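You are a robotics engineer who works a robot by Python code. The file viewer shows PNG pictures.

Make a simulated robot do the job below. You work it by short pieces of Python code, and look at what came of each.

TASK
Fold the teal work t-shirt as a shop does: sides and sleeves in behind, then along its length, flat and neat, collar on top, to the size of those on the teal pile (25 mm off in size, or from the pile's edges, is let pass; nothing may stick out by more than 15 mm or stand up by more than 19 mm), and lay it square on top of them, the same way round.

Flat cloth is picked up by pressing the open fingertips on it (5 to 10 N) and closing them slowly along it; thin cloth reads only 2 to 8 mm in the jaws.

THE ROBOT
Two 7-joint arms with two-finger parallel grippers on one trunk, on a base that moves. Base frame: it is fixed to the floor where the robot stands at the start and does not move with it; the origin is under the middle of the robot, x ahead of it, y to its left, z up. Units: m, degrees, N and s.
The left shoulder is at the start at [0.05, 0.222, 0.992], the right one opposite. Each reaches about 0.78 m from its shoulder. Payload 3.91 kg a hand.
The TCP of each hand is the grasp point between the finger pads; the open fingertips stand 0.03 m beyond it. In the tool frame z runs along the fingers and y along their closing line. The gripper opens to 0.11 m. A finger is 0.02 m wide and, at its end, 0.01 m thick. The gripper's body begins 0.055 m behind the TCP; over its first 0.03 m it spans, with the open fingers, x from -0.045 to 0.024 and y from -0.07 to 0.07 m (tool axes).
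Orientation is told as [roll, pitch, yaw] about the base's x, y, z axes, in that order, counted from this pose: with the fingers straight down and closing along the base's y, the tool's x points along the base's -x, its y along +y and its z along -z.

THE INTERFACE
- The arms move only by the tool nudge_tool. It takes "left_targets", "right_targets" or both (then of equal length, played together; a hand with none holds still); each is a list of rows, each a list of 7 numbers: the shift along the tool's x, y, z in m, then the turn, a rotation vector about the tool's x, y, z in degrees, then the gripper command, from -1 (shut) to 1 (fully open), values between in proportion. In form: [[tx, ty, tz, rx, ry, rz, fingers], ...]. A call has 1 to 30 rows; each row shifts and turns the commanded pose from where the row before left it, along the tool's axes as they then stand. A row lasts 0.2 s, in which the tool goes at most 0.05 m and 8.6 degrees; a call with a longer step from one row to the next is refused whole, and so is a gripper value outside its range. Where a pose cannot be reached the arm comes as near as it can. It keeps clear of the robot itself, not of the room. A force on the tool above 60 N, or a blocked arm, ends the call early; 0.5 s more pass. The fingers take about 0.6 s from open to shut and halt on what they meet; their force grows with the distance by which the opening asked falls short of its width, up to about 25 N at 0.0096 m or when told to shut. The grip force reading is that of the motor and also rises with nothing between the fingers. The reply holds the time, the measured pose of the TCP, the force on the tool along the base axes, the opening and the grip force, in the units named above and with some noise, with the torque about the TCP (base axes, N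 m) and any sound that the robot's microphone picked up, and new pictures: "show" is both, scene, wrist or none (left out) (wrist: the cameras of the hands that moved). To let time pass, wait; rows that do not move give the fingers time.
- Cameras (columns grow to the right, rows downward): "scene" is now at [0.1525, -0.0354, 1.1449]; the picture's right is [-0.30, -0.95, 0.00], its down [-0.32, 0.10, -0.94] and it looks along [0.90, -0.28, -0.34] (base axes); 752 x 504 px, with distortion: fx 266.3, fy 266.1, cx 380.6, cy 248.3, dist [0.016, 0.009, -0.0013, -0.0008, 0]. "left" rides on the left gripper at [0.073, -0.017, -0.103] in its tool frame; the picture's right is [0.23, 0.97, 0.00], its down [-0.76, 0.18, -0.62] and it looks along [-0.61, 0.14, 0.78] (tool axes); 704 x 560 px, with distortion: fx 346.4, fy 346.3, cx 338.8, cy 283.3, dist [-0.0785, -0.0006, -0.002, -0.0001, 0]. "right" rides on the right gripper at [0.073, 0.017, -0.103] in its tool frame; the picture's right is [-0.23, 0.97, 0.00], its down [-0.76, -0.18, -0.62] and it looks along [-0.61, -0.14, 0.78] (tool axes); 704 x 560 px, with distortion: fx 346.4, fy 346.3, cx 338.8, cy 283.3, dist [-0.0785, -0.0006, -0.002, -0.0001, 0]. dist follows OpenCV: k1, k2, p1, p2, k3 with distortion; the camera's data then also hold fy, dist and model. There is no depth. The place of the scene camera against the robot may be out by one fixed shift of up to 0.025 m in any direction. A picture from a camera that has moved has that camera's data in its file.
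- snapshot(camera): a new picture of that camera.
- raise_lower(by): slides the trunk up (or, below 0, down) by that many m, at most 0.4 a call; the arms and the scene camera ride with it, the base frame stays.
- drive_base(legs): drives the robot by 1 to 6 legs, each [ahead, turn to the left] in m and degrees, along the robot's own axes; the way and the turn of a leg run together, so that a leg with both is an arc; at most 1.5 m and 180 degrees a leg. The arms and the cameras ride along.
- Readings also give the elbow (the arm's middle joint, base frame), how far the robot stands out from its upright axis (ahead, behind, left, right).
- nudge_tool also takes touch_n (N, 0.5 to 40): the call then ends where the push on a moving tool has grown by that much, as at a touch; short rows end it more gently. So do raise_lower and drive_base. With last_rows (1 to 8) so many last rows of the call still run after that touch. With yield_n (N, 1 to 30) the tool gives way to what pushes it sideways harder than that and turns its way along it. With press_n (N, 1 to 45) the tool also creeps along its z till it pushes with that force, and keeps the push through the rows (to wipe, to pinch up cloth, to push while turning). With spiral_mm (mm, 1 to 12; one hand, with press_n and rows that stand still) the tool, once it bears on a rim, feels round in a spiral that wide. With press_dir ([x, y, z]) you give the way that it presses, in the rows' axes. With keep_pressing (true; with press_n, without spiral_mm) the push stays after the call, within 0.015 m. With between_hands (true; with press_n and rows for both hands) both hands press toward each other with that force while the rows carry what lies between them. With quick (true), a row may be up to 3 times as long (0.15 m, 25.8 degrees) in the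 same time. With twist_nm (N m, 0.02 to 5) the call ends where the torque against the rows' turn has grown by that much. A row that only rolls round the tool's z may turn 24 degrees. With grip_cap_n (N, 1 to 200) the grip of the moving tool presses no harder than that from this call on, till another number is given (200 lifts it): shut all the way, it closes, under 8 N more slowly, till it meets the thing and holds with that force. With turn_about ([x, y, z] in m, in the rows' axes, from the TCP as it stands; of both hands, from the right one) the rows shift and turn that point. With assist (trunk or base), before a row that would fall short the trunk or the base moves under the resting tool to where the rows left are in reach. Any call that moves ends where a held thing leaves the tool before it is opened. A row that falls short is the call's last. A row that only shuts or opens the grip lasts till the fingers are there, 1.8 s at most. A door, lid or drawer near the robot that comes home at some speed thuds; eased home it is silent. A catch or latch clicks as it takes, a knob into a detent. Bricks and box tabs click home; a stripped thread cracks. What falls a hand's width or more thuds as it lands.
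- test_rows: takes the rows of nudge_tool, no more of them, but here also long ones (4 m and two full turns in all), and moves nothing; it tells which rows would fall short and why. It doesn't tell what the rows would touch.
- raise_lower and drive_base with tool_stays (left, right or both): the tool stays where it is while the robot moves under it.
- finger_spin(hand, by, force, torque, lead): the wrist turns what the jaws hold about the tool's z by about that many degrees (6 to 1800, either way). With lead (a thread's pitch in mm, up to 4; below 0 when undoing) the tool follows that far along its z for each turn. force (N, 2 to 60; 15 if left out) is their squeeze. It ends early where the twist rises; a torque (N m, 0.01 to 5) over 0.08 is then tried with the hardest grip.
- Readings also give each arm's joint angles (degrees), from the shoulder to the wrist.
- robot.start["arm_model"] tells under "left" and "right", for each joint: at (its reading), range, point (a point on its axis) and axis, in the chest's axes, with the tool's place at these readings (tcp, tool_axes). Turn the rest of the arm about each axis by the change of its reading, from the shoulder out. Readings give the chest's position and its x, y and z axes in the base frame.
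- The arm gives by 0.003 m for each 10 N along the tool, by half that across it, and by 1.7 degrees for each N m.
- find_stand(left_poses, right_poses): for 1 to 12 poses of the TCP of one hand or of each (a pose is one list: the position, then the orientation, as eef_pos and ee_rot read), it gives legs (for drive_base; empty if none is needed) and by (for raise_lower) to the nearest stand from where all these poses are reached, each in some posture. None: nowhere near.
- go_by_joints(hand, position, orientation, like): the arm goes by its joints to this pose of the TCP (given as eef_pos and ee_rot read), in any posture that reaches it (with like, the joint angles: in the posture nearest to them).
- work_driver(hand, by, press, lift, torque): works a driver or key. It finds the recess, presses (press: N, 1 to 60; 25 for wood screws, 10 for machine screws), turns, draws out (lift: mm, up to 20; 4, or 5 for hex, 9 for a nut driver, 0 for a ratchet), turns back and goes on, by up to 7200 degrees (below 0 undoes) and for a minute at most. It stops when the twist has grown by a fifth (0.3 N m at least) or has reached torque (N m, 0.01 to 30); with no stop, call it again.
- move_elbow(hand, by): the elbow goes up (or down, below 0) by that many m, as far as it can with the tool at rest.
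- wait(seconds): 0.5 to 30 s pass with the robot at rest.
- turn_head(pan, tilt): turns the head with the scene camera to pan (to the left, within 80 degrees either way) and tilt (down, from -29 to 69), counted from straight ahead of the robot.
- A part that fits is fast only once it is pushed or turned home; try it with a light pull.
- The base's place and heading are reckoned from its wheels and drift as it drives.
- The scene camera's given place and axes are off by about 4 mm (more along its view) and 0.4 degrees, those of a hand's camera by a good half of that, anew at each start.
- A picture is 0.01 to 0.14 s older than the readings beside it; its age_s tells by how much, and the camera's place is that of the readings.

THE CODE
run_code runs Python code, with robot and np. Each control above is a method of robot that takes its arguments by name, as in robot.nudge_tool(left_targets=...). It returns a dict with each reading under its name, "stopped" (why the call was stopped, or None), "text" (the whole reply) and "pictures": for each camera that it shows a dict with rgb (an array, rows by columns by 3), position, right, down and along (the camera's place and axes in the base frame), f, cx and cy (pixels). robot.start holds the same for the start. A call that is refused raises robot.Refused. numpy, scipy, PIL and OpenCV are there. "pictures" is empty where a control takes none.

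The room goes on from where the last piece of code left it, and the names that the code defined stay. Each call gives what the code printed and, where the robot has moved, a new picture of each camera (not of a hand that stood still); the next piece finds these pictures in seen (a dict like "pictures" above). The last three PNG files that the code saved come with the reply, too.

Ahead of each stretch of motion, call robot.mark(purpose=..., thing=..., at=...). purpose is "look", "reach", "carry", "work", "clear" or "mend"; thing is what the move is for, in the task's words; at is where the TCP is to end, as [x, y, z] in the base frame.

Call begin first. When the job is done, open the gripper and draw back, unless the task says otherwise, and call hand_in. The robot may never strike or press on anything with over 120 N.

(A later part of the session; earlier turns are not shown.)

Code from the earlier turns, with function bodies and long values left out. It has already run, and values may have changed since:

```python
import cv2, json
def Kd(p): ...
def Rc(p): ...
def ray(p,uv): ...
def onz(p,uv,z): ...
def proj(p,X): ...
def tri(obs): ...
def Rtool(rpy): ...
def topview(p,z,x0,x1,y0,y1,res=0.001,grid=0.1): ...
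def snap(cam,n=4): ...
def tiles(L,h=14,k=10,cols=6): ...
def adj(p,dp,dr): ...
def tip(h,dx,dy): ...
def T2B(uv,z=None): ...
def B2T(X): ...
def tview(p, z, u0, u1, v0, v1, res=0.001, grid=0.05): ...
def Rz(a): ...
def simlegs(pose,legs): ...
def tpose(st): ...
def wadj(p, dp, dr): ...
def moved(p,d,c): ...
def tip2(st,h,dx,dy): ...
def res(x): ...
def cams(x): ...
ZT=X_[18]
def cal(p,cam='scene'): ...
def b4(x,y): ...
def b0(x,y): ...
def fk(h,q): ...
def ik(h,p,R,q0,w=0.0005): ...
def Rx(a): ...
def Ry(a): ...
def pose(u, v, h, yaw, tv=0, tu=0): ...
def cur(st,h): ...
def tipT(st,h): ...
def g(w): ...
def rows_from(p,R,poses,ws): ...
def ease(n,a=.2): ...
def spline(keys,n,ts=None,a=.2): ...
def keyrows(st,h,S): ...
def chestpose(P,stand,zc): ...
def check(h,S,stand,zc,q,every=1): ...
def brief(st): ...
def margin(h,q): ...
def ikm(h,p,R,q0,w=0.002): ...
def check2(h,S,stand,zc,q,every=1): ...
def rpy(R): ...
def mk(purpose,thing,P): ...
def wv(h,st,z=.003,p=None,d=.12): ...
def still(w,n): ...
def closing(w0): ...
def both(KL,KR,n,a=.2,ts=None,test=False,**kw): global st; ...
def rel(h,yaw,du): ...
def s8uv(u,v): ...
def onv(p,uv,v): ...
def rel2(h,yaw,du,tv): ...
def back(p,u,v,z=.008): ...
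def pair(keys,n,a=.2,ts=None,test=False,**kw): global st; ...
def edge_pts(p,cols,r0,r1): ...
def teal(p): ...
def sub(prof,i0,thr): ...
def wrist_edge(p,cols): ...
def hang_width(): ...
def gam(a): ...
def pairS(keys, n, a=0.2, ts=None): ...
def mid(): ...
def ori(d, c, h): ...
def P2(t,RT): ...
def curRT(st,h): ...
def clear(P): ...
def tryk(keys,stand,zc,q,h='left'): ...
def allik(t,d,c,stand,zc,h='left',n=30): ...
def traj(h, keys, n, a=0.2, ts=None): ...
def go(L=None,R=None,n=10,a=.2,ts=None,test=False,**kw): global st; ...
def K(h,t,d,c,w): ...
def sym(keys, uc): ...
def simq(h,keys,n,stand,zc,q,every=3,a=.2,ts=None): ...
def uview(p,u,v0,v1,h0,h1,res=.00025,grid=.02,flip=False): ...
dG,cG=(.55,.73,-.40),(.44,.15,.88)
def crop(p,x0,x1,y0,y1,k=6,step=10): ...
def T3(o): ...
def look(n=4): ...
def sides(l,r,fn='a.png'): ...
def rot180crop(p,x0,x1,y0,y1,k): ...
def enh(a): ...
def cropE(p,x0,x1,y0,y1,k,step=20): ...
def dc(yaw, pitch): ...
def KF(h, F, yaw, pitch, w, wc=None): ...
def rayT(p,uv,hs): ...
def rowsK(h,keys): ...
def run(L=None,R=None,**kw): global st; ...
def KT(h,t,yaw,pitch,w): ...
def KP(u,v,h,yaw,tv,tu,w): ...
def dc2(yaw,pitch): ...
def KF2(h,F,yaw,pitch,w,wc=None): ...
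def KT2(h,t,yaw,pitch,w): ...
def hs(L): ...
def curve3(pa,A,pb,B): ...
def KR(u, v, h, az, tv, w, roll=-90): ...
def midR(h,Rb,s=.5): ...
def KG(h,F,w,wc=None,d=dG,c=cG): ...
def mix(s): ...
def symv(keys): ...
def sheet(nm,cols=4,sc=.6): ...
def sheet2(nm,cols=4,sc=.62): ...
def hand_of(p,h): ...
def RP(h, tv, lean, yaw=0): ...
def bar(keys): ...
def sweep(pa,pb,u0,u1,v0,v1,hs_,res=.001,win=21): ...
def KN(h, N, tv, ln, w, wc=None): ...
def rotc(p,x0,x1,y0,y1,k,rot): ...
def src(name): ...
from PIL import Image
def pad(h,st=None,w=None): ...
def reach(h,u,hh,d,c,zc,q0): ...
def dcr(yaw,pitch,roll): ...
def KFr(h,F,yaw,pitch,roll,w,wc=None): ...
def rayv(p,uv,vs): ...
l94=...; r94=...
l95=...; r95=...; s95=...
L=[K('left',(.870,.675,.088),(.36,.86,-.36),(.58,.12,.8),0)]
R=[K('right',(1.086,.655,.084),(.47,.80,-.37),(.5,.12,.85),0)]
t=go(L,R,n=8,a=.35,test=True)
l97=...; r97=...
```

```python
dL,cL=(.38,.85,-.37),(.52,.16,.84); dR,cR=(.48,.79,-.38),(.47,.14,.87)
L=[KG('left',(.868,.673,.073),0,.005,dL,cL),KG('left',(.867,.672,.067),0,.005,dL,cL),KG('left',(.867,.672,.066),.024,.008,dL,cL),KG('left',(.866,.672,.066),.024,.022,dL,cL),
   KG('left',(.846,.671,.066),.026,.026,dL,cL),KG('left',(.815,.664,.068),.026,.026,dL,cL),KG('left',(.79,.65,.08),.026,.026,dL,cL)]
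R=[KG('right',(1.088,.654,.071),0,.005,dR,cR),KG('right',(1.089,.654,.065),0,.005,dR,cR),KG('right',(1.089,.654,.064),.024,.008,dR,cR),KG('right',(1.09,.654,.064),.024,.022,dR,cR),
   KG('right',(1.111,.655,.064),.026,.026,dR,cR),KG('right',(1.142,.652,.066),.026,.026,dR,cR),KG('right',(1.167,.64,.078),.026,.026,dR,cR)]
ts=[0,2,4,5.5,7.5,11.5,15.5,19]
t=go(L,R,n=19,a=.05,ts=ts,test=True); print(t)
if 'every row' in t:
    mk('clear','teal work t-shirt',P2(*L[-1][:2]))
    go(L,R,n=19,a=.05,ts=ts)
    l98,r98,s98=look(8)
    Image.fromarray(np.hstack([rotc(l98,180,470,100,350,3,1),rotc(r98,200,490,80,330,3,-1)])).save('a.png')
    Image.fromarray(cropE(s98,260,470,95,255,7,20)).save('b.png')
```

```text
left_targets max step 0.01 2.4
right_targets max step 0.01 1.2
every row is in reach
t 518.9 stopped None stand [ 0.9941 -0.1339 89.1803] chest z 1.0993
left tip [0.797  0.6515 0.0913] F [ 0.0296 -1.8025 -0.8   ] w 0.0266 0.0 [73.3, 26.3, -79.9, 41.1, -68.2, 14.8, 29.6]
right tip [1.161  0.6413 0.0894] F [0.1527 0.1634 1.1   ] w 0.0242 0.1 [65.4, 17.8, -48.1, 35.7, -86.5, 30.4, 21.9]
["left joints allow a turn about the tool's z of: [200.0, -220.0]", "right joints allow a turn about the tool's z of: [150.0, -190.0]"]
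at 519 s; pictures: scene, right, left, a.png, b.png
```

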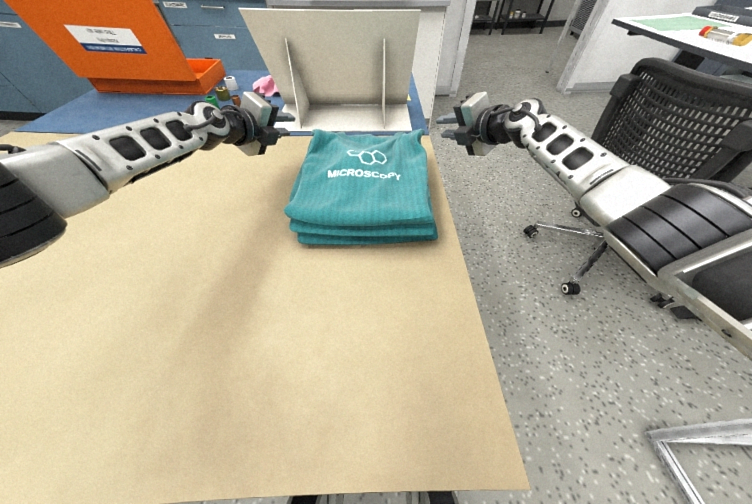

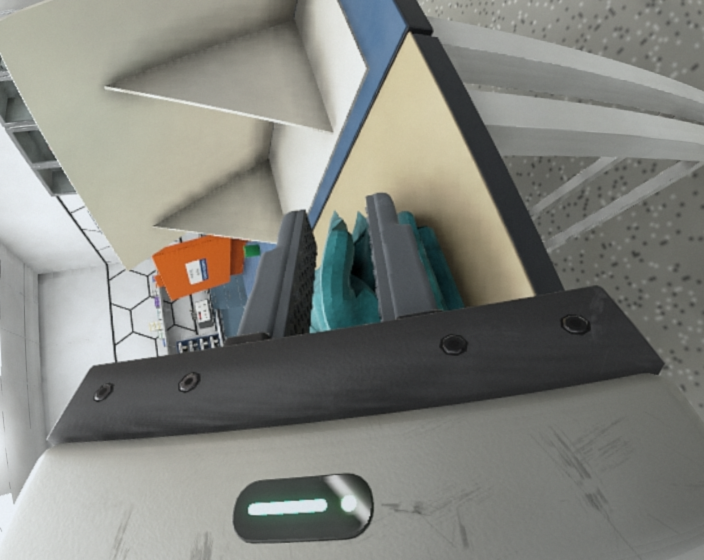

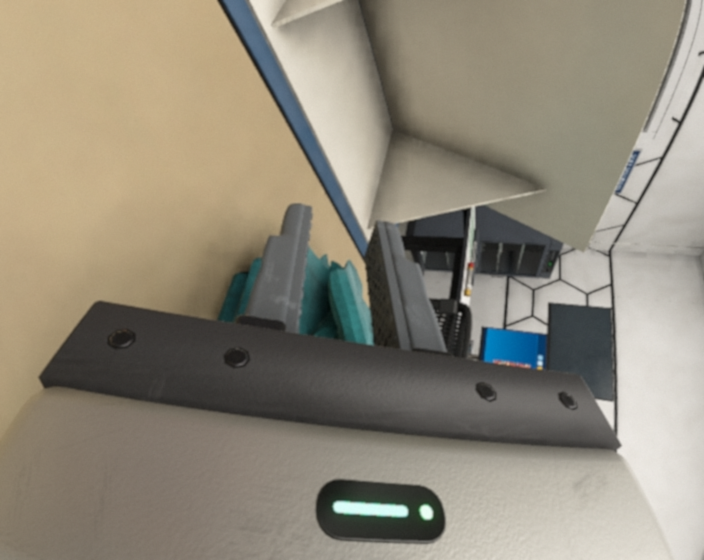

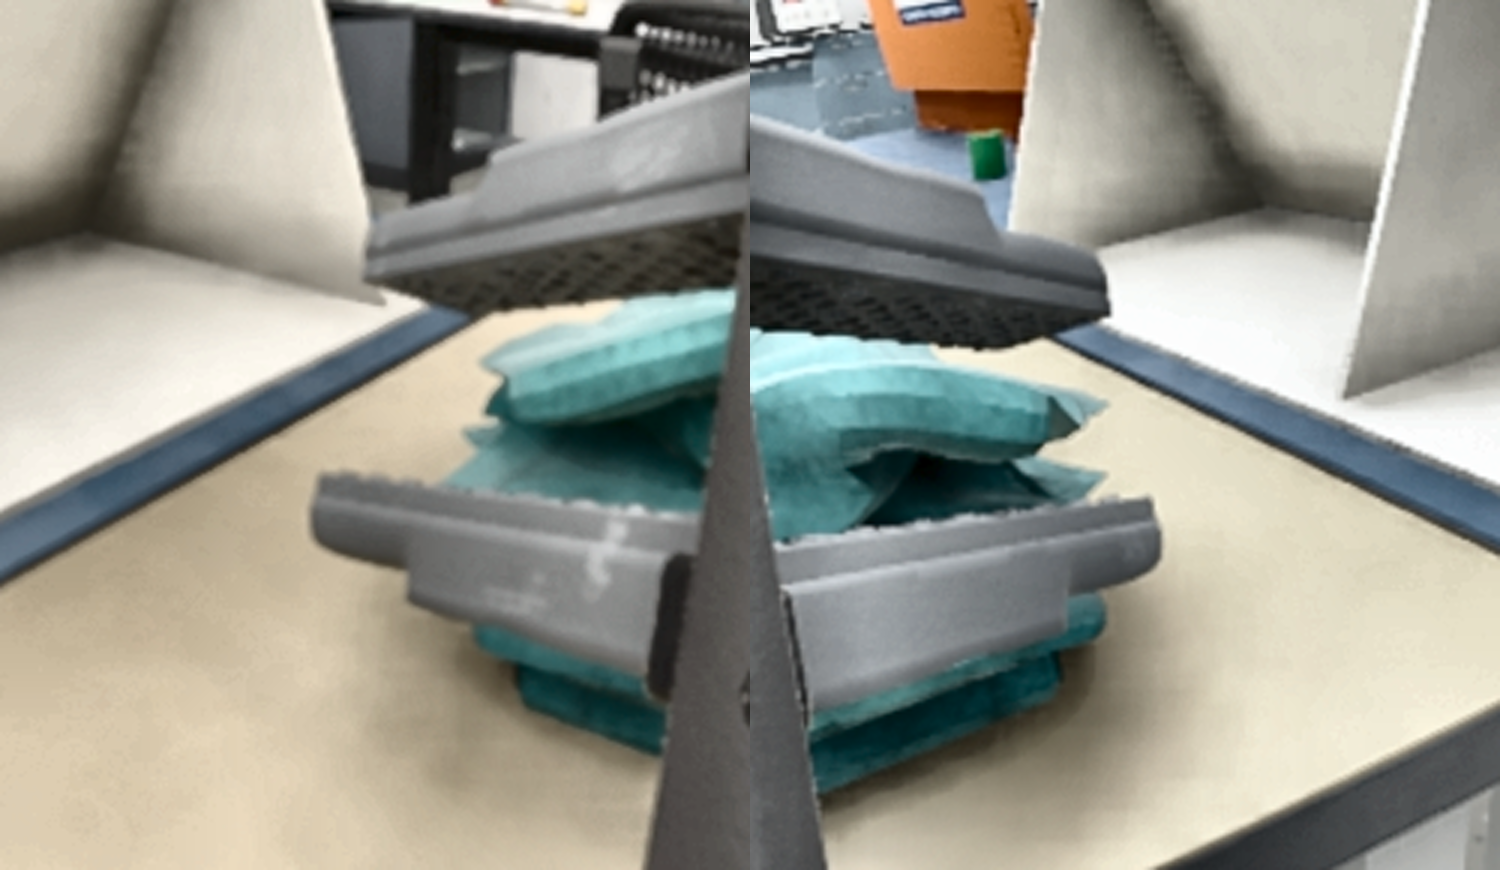

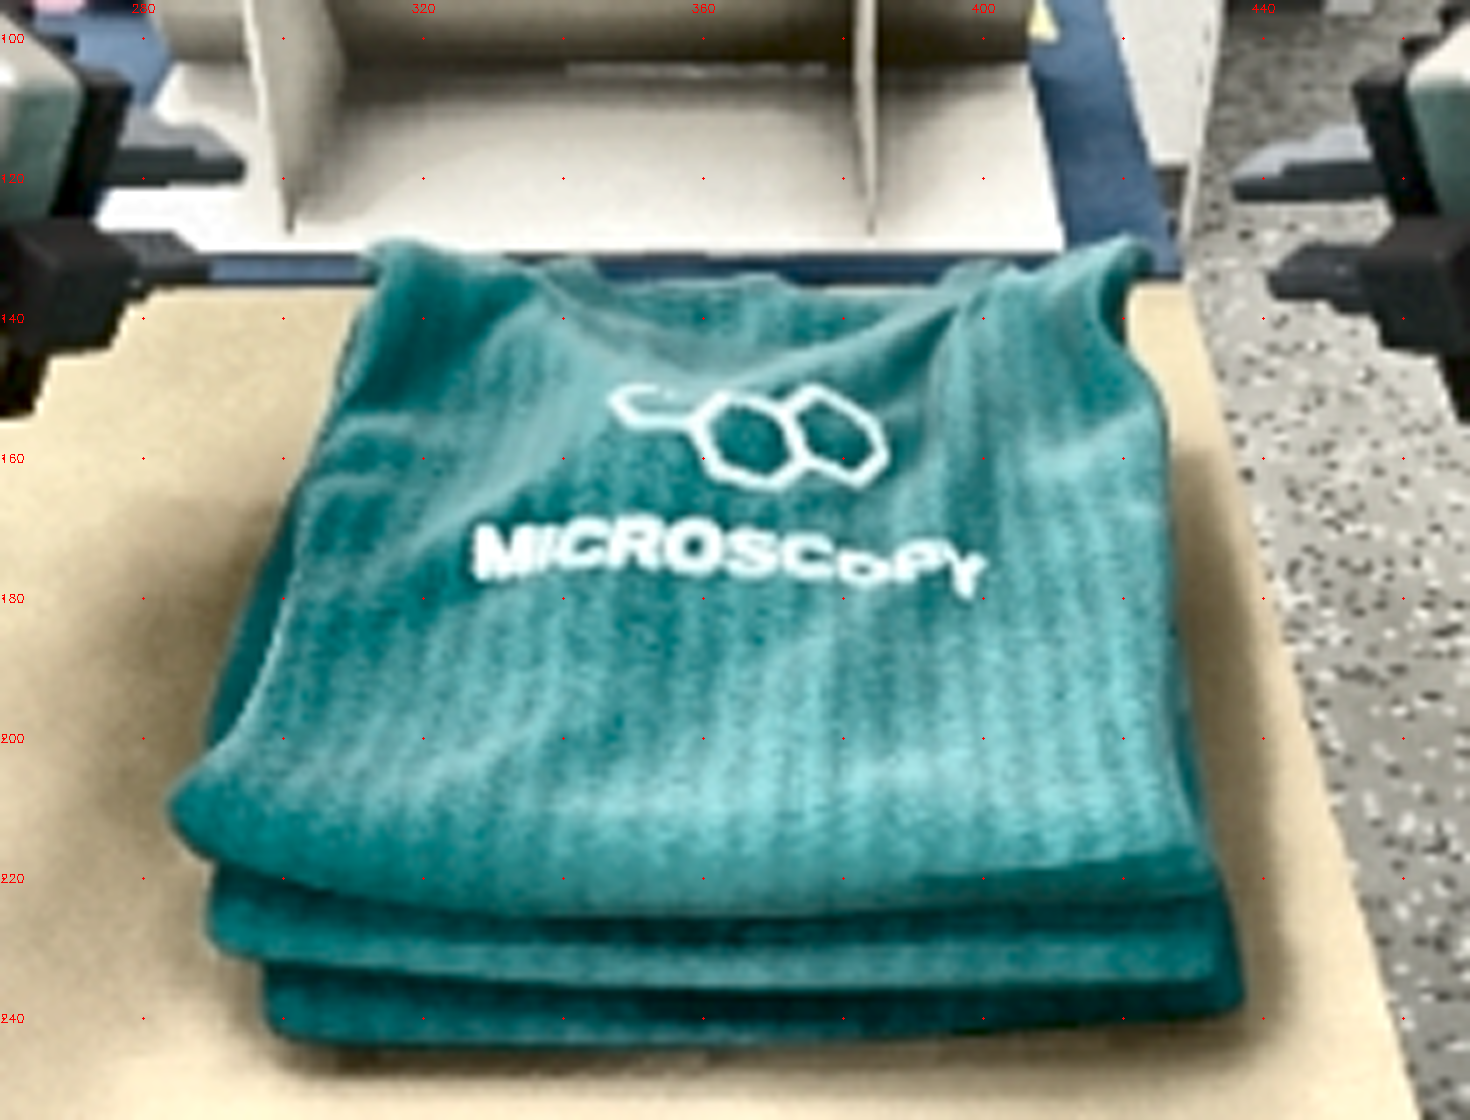

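```python
L,R=symv([(.98,.19,.57,0,.15,*dcr(48,25,135),.012),(.98,.185,.455,0,.20,*dcr(24,30,92),0.0)])
t=go(L,R,n=18,a=.2,test=True); print(t)
if 'every row' in t:
    mk('clear','teal work t-shirt',P2(*L[-1][:2]))
    go(L,R,n=18,a=.2)
    l99,r99,s99=look(10)
    Image.fromarray(cropE(l99,90,560,20,340,3,20)).save('a.png')
    Image.fromarray(cropE(r99,130,600,20,340,3,20)).save('b.png')
```

```text
left_targets max step 0.017 6.4
right_targets max step 0.017 6.3
every row is in reach
t 522.8 stopped None stand [ 0.9941 -0.1339 89.1803] chest z 1.1001
left tip [0.7949 0.4554 0.2004] F [-0.8945 -1.6124  0.7   ] w 0.0 19.4 [72.7, 54.2, -61.0, 78.0, -58.3, 60.5, -51.0]
right tip [1.1655 0.4552 0.2006] F [1.6069 1.1304 1.6   ] w 0.0 18.1 [62.2, 43.7, -40.9, 77.8, -74.5, 68.8, -44.6]
["left joints allow a turn about the tool's z of: [120.0, -260.0]", "right joints allow a turn about the tool's z of: [220.0, -130.0]"]
at 523 s; pictures: scene, right, left, a.png, b.png
```

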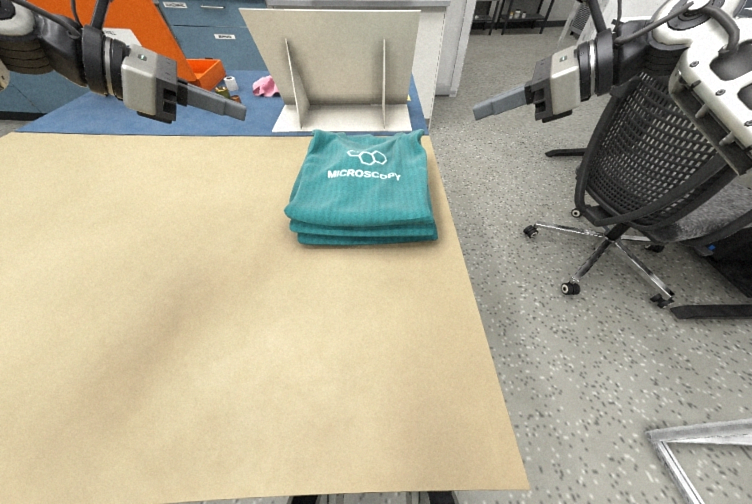

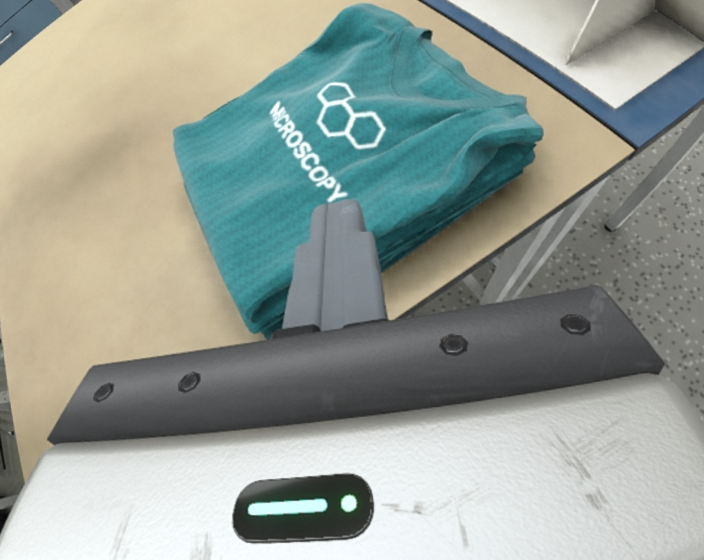

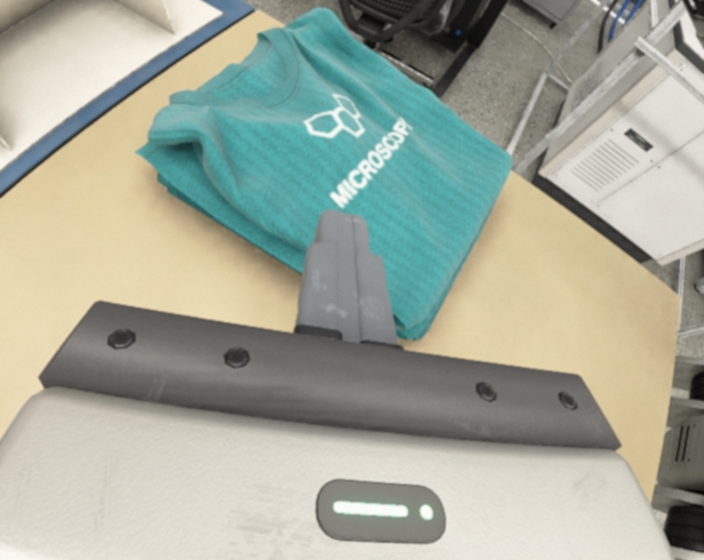

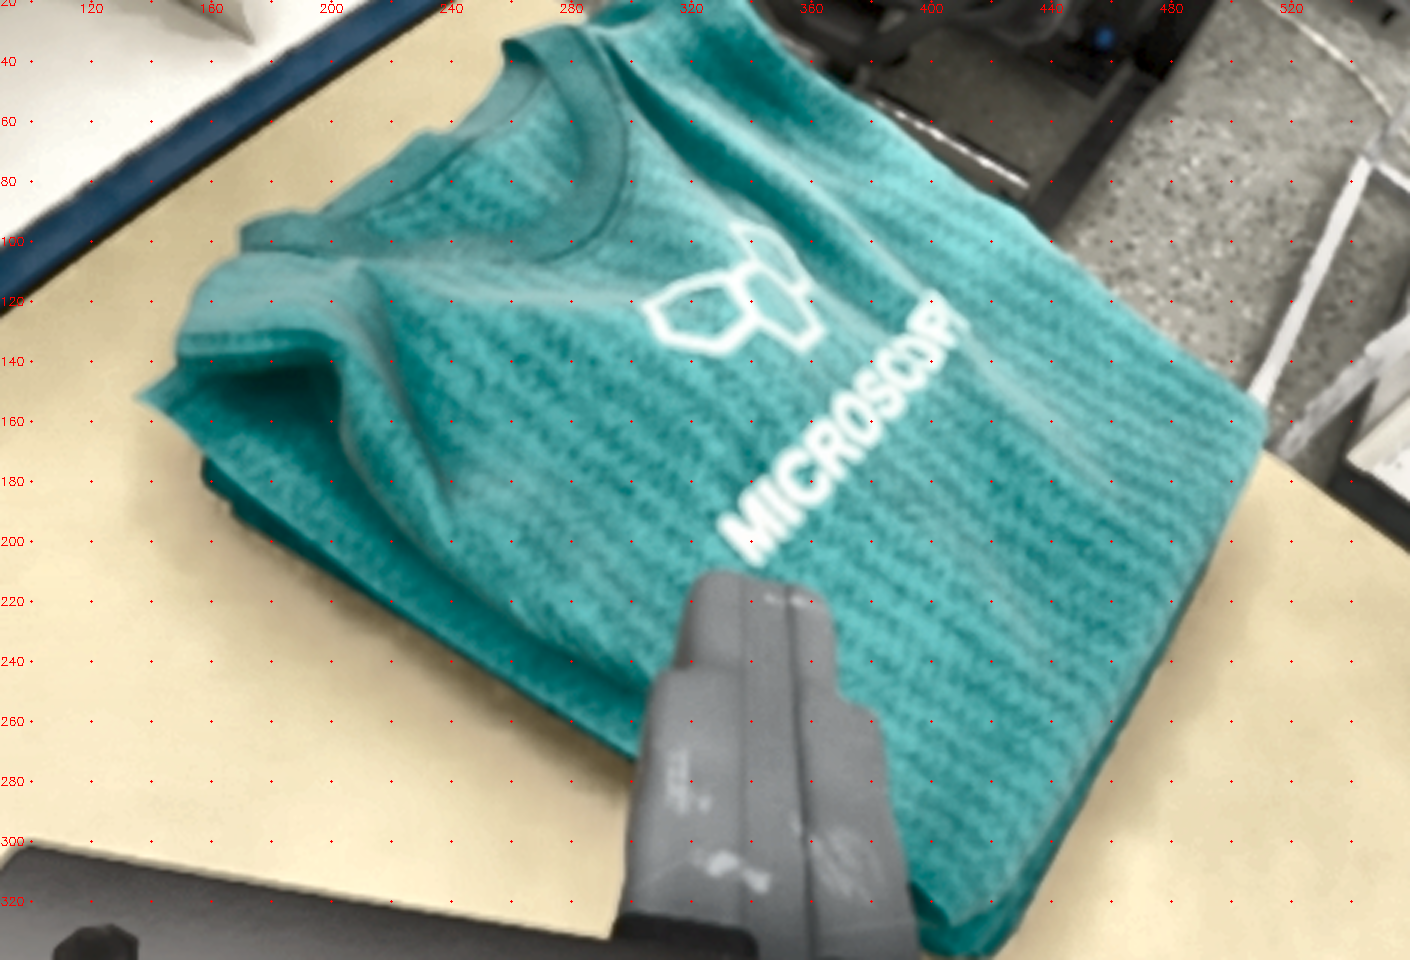

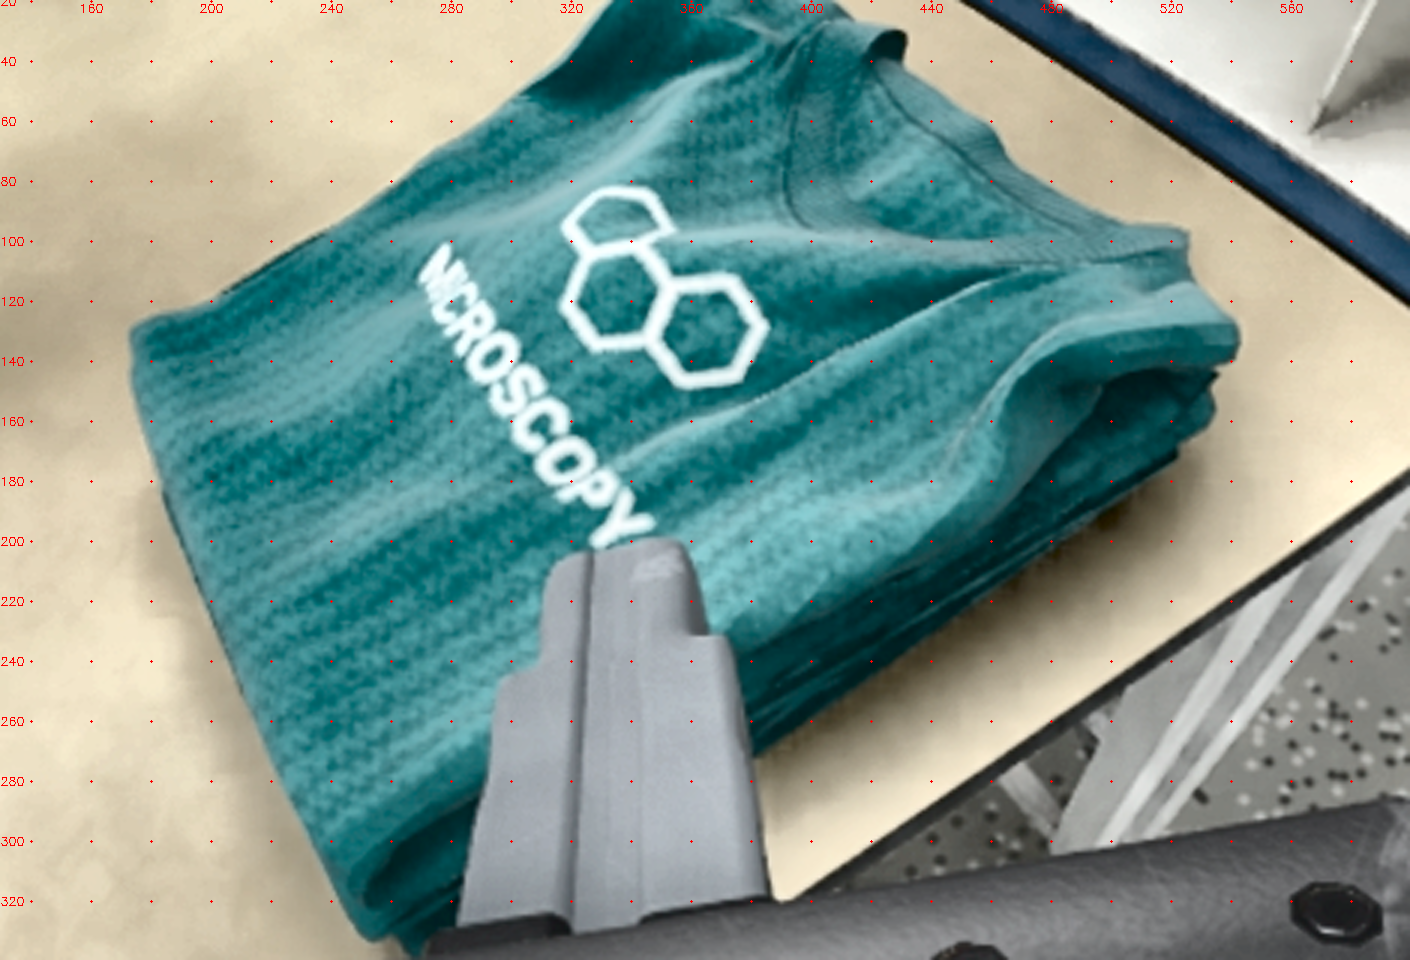

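```python
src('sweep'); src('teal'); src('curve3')
Image.fromarray(np.hstack([enh(gam(tview(p,ZT+0.06,0.80,1.16,0.31,0.73,res=0.0007,grid=.02))) for p in (l99,s99,r99)])).save('a.png')
```

```text
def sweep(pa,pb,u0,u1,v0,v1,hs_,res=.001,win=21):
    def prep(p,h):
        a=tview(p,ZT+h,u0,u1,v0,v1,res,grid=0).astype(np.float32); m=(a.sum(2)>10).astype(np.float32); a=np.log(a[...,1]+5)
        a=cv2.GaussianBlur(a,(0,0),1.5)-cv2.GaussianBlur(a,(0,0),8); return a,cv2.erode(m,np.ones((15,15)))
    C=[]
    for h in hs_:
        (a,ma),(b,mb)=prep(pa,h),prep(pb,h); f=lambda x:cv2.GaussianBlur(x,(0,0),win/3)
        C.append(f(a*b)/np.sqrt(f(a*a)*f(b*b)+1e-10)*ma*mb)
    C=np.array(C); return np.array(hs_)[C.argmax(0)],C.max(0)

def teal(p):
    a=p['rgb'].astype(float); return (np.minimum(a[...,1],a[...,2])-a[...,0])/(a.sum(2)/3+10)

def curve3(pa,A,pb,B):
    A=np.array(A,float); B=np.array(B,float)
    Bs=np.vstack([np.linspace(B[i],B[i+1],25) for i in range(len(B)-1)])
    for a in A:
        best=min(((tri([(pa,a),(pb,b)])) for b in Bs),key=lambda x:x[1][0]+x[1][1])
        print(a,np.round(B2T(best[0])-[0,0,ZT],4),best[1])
at 523 s; pictures: a.png
```

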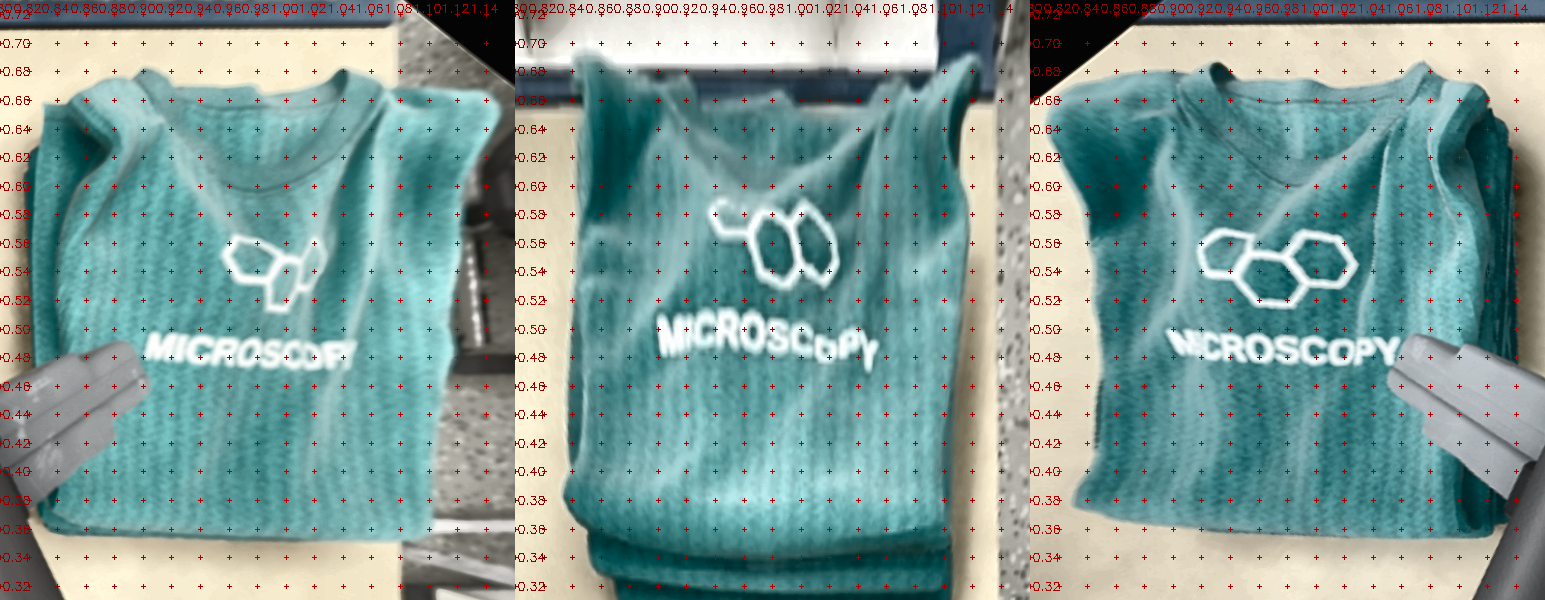

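```python
from scipy.ndimage import gaussian_filter, gaussian_filter1d
def volume(ps,u0,u1,v0,v1,hs_,res=.001,win=5,s1=.9,s2=4):
    C=[]
    for h in hs_:
        A=[]
        for p in ps:
            a=tview(p,ZT+h,u0,u1,v0,v1,res,grid=0).astype(np.float32)
            m=((np.minimum(a[...,1],a[...,2])-a[...,0])/(a.sum(2)/3+10)>.2)|((a.min(2)>200)&(a[...,2]>=a[...,0]))
            a=np.log(a[...,1]+8); a=cv2.GaussianBlur(a,(0,0),s1)-cv2.GaussianBlur(a,(0,0),s2)
            A.append((a,cv2.GaussianBlur(m.astype(np.float32),(0,0),1.5)))
        f=lambda x:cv2.GaussianBlur(x,(0,0),win); c=[]
        for i in range(len(ps)):
            for j in range(i):
                (a,ma),(b,mb)=A[i],A[j]; c.append(f(a*b)/np.sqrt(f(a*a)*f(b*b)+1e-9)*ma*mb)
        C.append(np.mean(c,0))
    return np.array(C)
def sgm(C,P1=.02,Pm=.5):
    D=1-C.transpose(1,2,0); n=D.shape[2]; ii=np.arange(n); T=np.minimum(P1*np.abs(ii[:,None]-ii[None,:])**1.5,Pm*8).astype(np.float32); S=np.zeros_like(D)
    for ax in (0,1):
        for sg in (1,-1):
            E=np.moveaxis(D,ax,0)[::sg]; O=np.zeros_like(E); O[0]=E[0]
            for k in range(1,len(E)):
                m=(O[k-1][:,None,:]+T[None]).min(2); O[k]=E[k]+m-m.min(1,keepdims=True)
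            S+=np.moveaxis(O[::sg],0,ax)
    return S.argmin(2)
def hmap(ps,fn='a.png',u0=.82,u1=1.14,v0=.33,v1=.71,P1=.25):
    hs_=np.arange(.035,.10,.0015); C=volume(ps,u0,u1,v0,v1,hs_); I=sgm(C[:,::2,::2].astype(np.float32),P1); H=hs_[I]
    conf=np.take_along_axis(C[:,::2,::2],I[None],0)[0]
    col=cv2.applyColorMap(np.clip((H-.04)/.05*255,0,255).astype(np.uint8),cv2.COLORMAP_JET)[...,::-1]
    col=(col*np.clip(.35+conf*2,.3,1)[...,None]).astype(np.uint8); col=np.ascontiguousarray(cv2.resize(col,None,fx=5,fy=5,interpolation=cv2.INTER_NEAREST))
    for v in np.arange(.34,v1,.02):
        for u in np.arange(.84,u1-.005,.02):
            i,j=int((v1-v)/.002),int((u-u0)/.002); cv2.putText(col,'%d'%round(H[i,j]*1000),(j*5-8,i*5+4),0,.42,(255,255,255),1)
        cv2.putText(col,'%.2f'%v,(0,i*5+4),0,.4,(255,255,0),1)
    for u in np.arange(.84,u1,.04): cv2.putText(col,'%.2f'%u,(int((u-u0)/.002)*5-14,10),0,.4,(255,255,0),1)
    # ortho pictures on this surface
    Hs=cv2.resize(cv2.GaussianBlur(H.astype(np.float32),(0,0),1),(col.shape[1],col.shape[0])); us=u0+np.arange(col.shape[1])*.0004; vs=v1-np.arange(col.shape[0])*.0004
    U,V=np.meshgrid(us,vs); X=T2B(np.c_[U.ravel(),V.ravel()],ZT+Hs.ravel()); o=[]
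    for p in ps:
        uv=proj(p,X).astype(np.float32); o.append(enh(gam(cv2.remap(p['rgb'],uv[:,0].reshape(U.shape),uv[:,1].reshape(U.shape),cv2.INTER_CUBIC)))[...,1])
    Image.fromarray(np.hstack([col,np.dstack((o*3)[:3])])).save(fn); return H,conf
H99,c99=hmap([l99,s99,r99])
for n,o in (('Lhex top-left',[(l99,(305,122)),(r99,(333,82)),(s99,(347,150))]),('Rhex right',[(l99,(346,96)),(r99,(357,147)),(s99,(386,159))]),('M',[(l99,(343,207)),(r99,(269,113)),(s99,(328,178))]),
            ('L collar',[(l99,(171,97)),(r99,(431,31))]),('R collar',[(l99,(257,34)),(r99,(525,97))]),('neck',[(l99,(293,88)),(r99,(397,93))])): print(n,T3(o))
```

```text
Lhex top-left (array([0.9422, 0.5527, 0.0809]), [0.0022, 0.0021, 0.0022])
Rhex right (array([1.0216, 0.5394, 0.0661]), [0.0103, 0.0105, 0.0035])
M (array([0.9035, 0.481 , 0.059 ]), [0.0015, 0.0014, 0.0004])
L collar (array([0.913 , 0.6991, 0.0423]), [0.0024, 0.0024])
R collar (array([1.063 , 0.7021, 0.0403]), [0.0022, 0.0022])
neck (array([0.9901, 0.598 , 0.065 ]), [0.0, 0.0])
at 523 s; pictures: a.png
```

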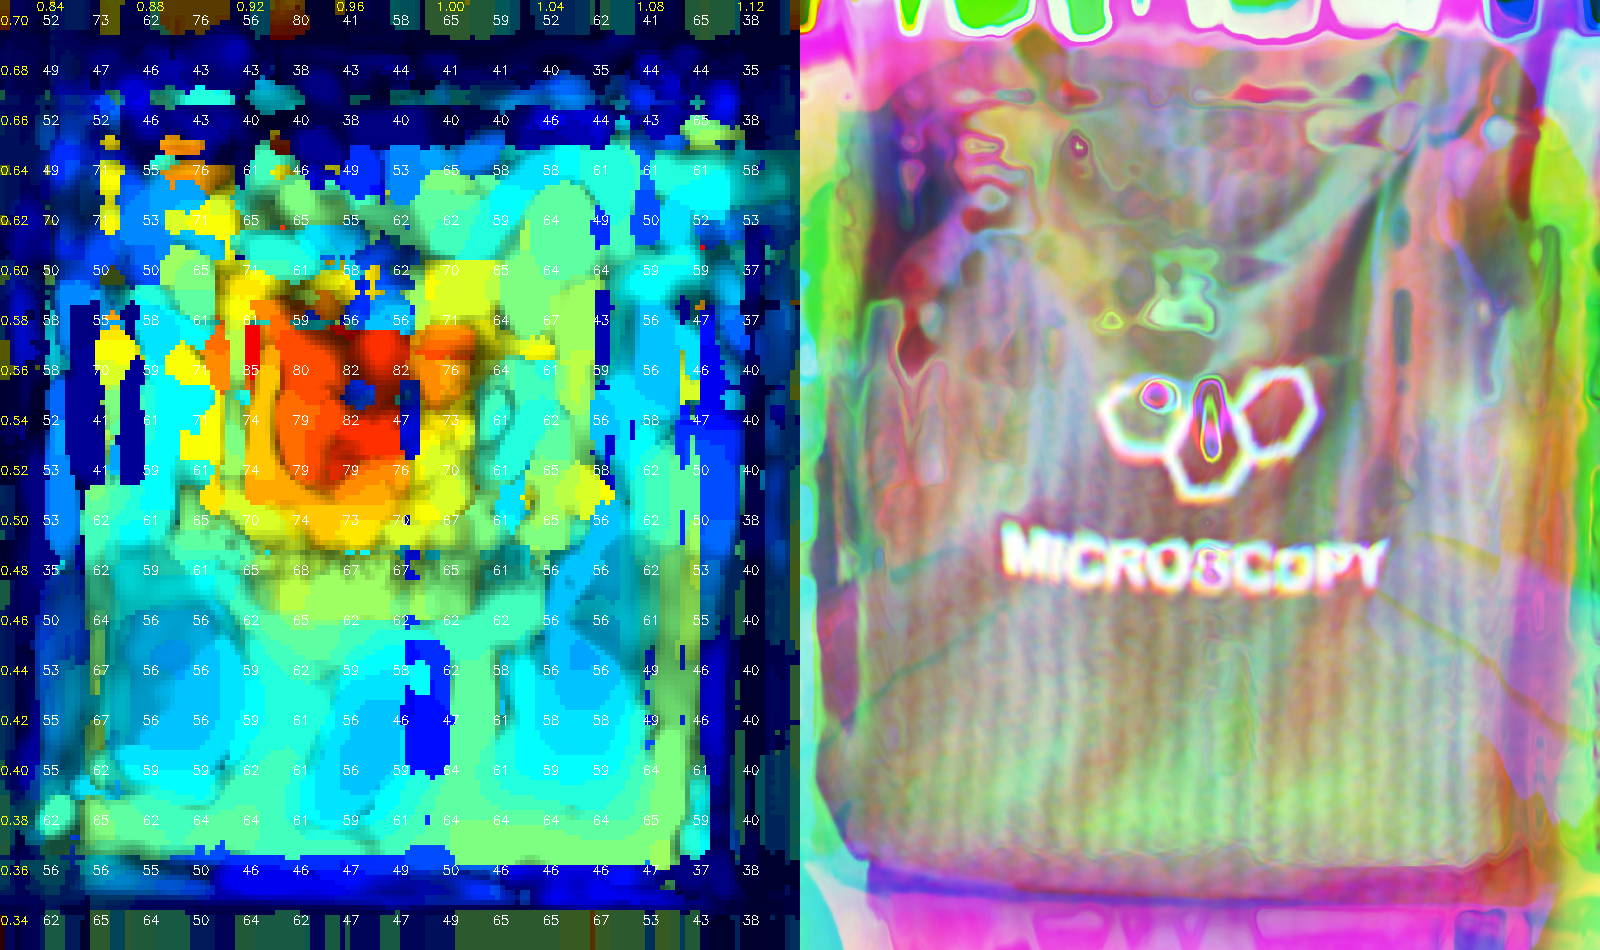

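```python
Image.fromarray(hs([cropE(l99,125,305,80,230,4.5,10),cropE(r99,270,440,0,150,4.5,10)])).save('a.png')
Image.fromarray(hs([cropE(l99,240,410,0,150,4.5,10),cropE(r99,390,560,80,230,4.5,10)])).save('b.png')
Image.fromarray(cropE(s99,290,440,120,190,10,10)).save('c.png')
```

```text
at 523 s; pictures: a.png, b.png, c.png
```

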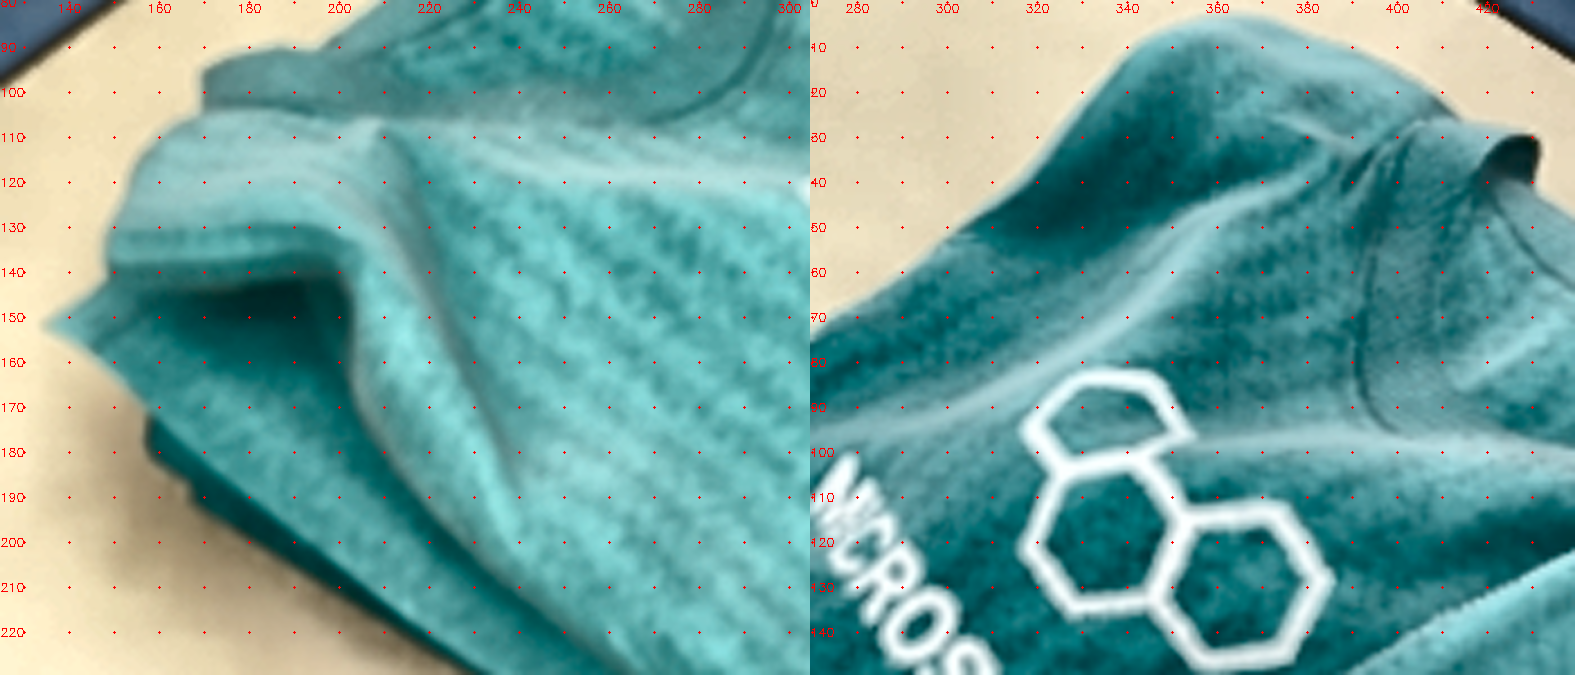

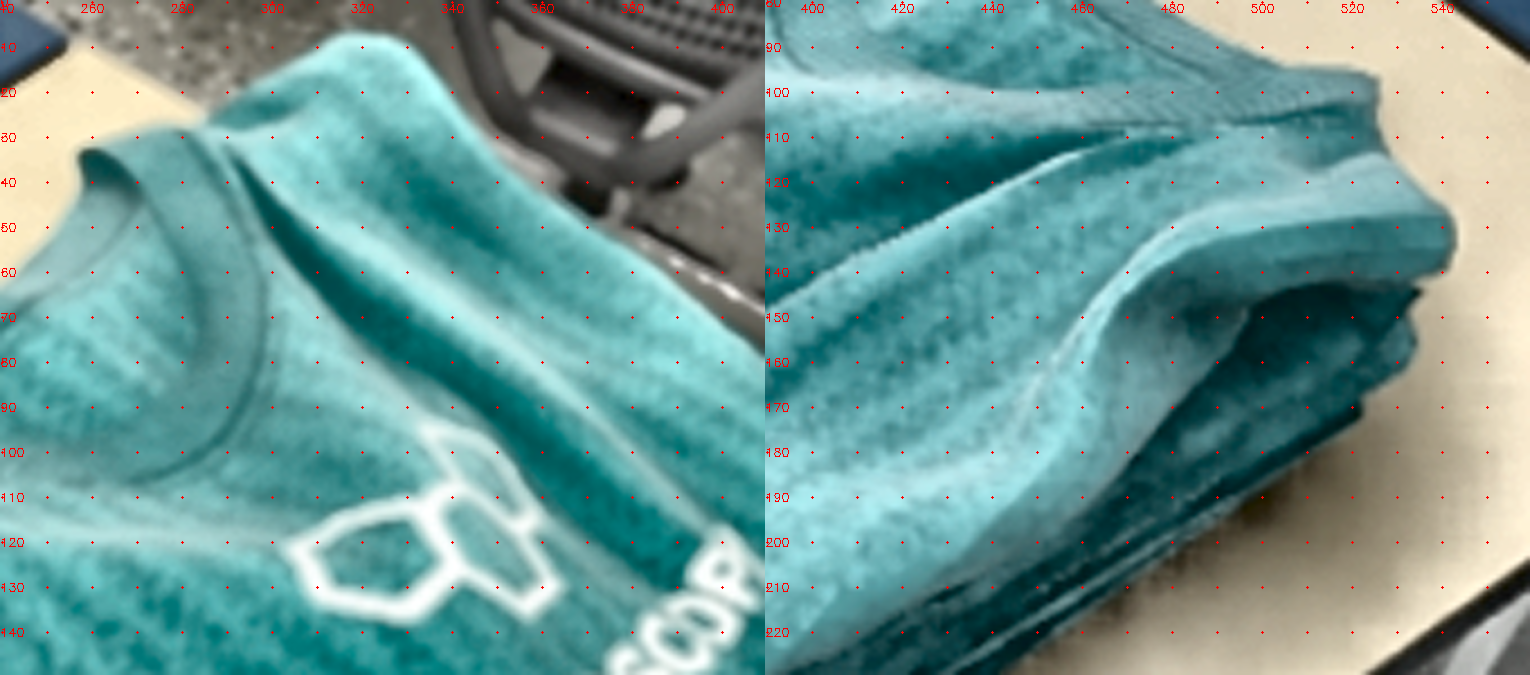

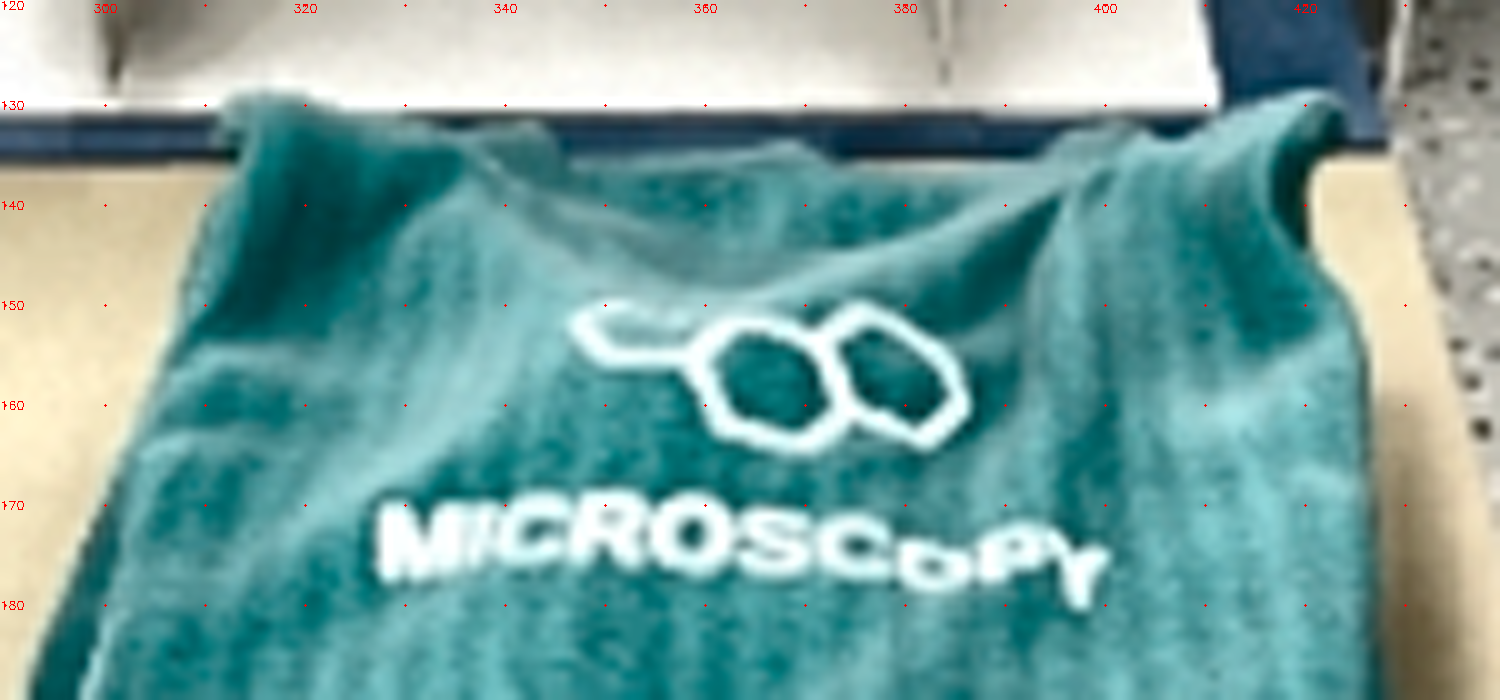

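```python
print('left edge'); curve3(l99,[(149,134),(165,131),(185,130),(200,135),(206,150),(212,172),(228,195),(250,215),(280,240)],s99,[(311,133),(313,130),(315,129),(316,133),(315,140),(313,147),(309,153),(305,161),(302,170),(300,182),(297,195)])
print('left edge l/r'); curve3(l99,[(150,128),(165,126),(185,125),(203,130),(210,150),(216,172),(232,195),(250,213),(280,238)],r99,[(400,19),(380,7),(365,3),(350,5),(340,11),(328,27),(317,41),(300,53),(270,72),(245,92),(210,118)])
print('right edge l/r'); curve3(r99,[(541,130),(520,127),(500,127),(482,131),(470,142),(462,160),(455,180),(440,197),(400,222)],l99,[(300,17),(312,10),(320,7),(328,9),(335,16),(348,33),(370,50),(400,72),(430,91),(460,118)])
print('L corner',T3([(l99,(149,137)),(l98,(331,267))]),'R corner',T3([(r99,(542,136)),(r98,(335,228))]))
print('hem L',T3([(l99,(135,152)),(l97,(215,196))]),'hem R',T3([(r99,(534,144)),(r97,(431,162))]))
Image.fromarray(np.hstack([enh(uview(l98,.85,0.56,0.72,0,0.10,res=.0002,grid=.01,flip=True)),enh(uview(r98,1.11,0.56,0.72,0,0.10,res=.0002,grid=.01))])).save('a.png')
```

```text
left edge
[149. 134.] [0.8466 0.6531 0.0717] [0.0001, 0.0001]
[165. 131.] [0.8524 0.6375 0.0817] [0.0, 0.0]
[185. 130.] [0.8579 0.6182 0.0921] [0.0, 0.0]
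[200. 135.] [0.859  0.6027 0.0965] [0.0001, 0.0001]
[206. 150.] [0.8621 0.6021 0.0764] [0.0, 0.0]
[212. 172.] [0.8546 0.591  0.0631] [0.0, 0.0]
[228. 195.] [0.8469 0.5676 0.0581] [0.0001, 0.0001]
[250. 215.] [0.8436 0.5411 0.0562] [0.0001, 0.0001]
[280. 240.] [0.842  0.5073 0.0515] [0.0001, 0.0001]
left edge l/r
[150. 128.] [0.8505 0.6548 0.0748] [0.0, 0.0]
[165. 126.] [0.8556 0.6399 0.0834] [0.0, 0.0]
[185. 125.] [0.8626 0.6227 0.0911] [0.0001, 0.0001]
[203. 130.] [0.8673 0.6073 0.0923] [0.0001, 0.0001]
[210. 150.] [0.8611 0.5962 0.0819] [0.0, 0.0]
[216. 172.] [0.853  0.5844 0.0702] [0.0001, 0.0001]
[232. 195.] [0.8469 0.5629 0.0629] [0.0001, 0.0001]
[250. 213.] [0.8435 0.5411 0.0602] [0.0002, 0.0002]
[280. 238.] [0.8408 0.5067 0.0578] [0.0002, 0.0002]
right edge l/r
[541. 130.] [1.1116 0.672  0.0555] [0.0008, 0.0008]
[520. 127.] [1.1113 0.6402 0.0818] [0.0, 0.0]
[500. 127.] [1.1034 0.6247 0.0862] [0.0, 0.0]
[482. 131.] [1.097 0.611 0.086] [0.0002, 0.0002]
[470. 142.] [1.0965 0.5995 0.0811] [0.0001, 0.0001]
[462. 160.] [1.1028 0.5871 0.0741] [0.0002, 0.0002]
[455. 180.] [1.1112 0.5736 0.0667] [0.0003, 0.0003]
[440. 197.] [1.115  0.5544 0.0628] [0.0004, 0.0004]
[400. 222.] [1.1132 0.5143 0.0619] [0.0002, 0.0002]
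L corner (array([0.8474, 0.6569, 0.0659]), [0.001, 0.001]) R corner (array([1.1258, 0.6543, 0.0741]), [0.0009, 0.0009])
hem L (array([0.8362, 0.6696, 0.0469]), [0.0013, 0.0013]) hem R (array([1.1169, 0.661 , 0.0509]), [0.0002, 0.0002])
at 523 s; pictures: a.png
```

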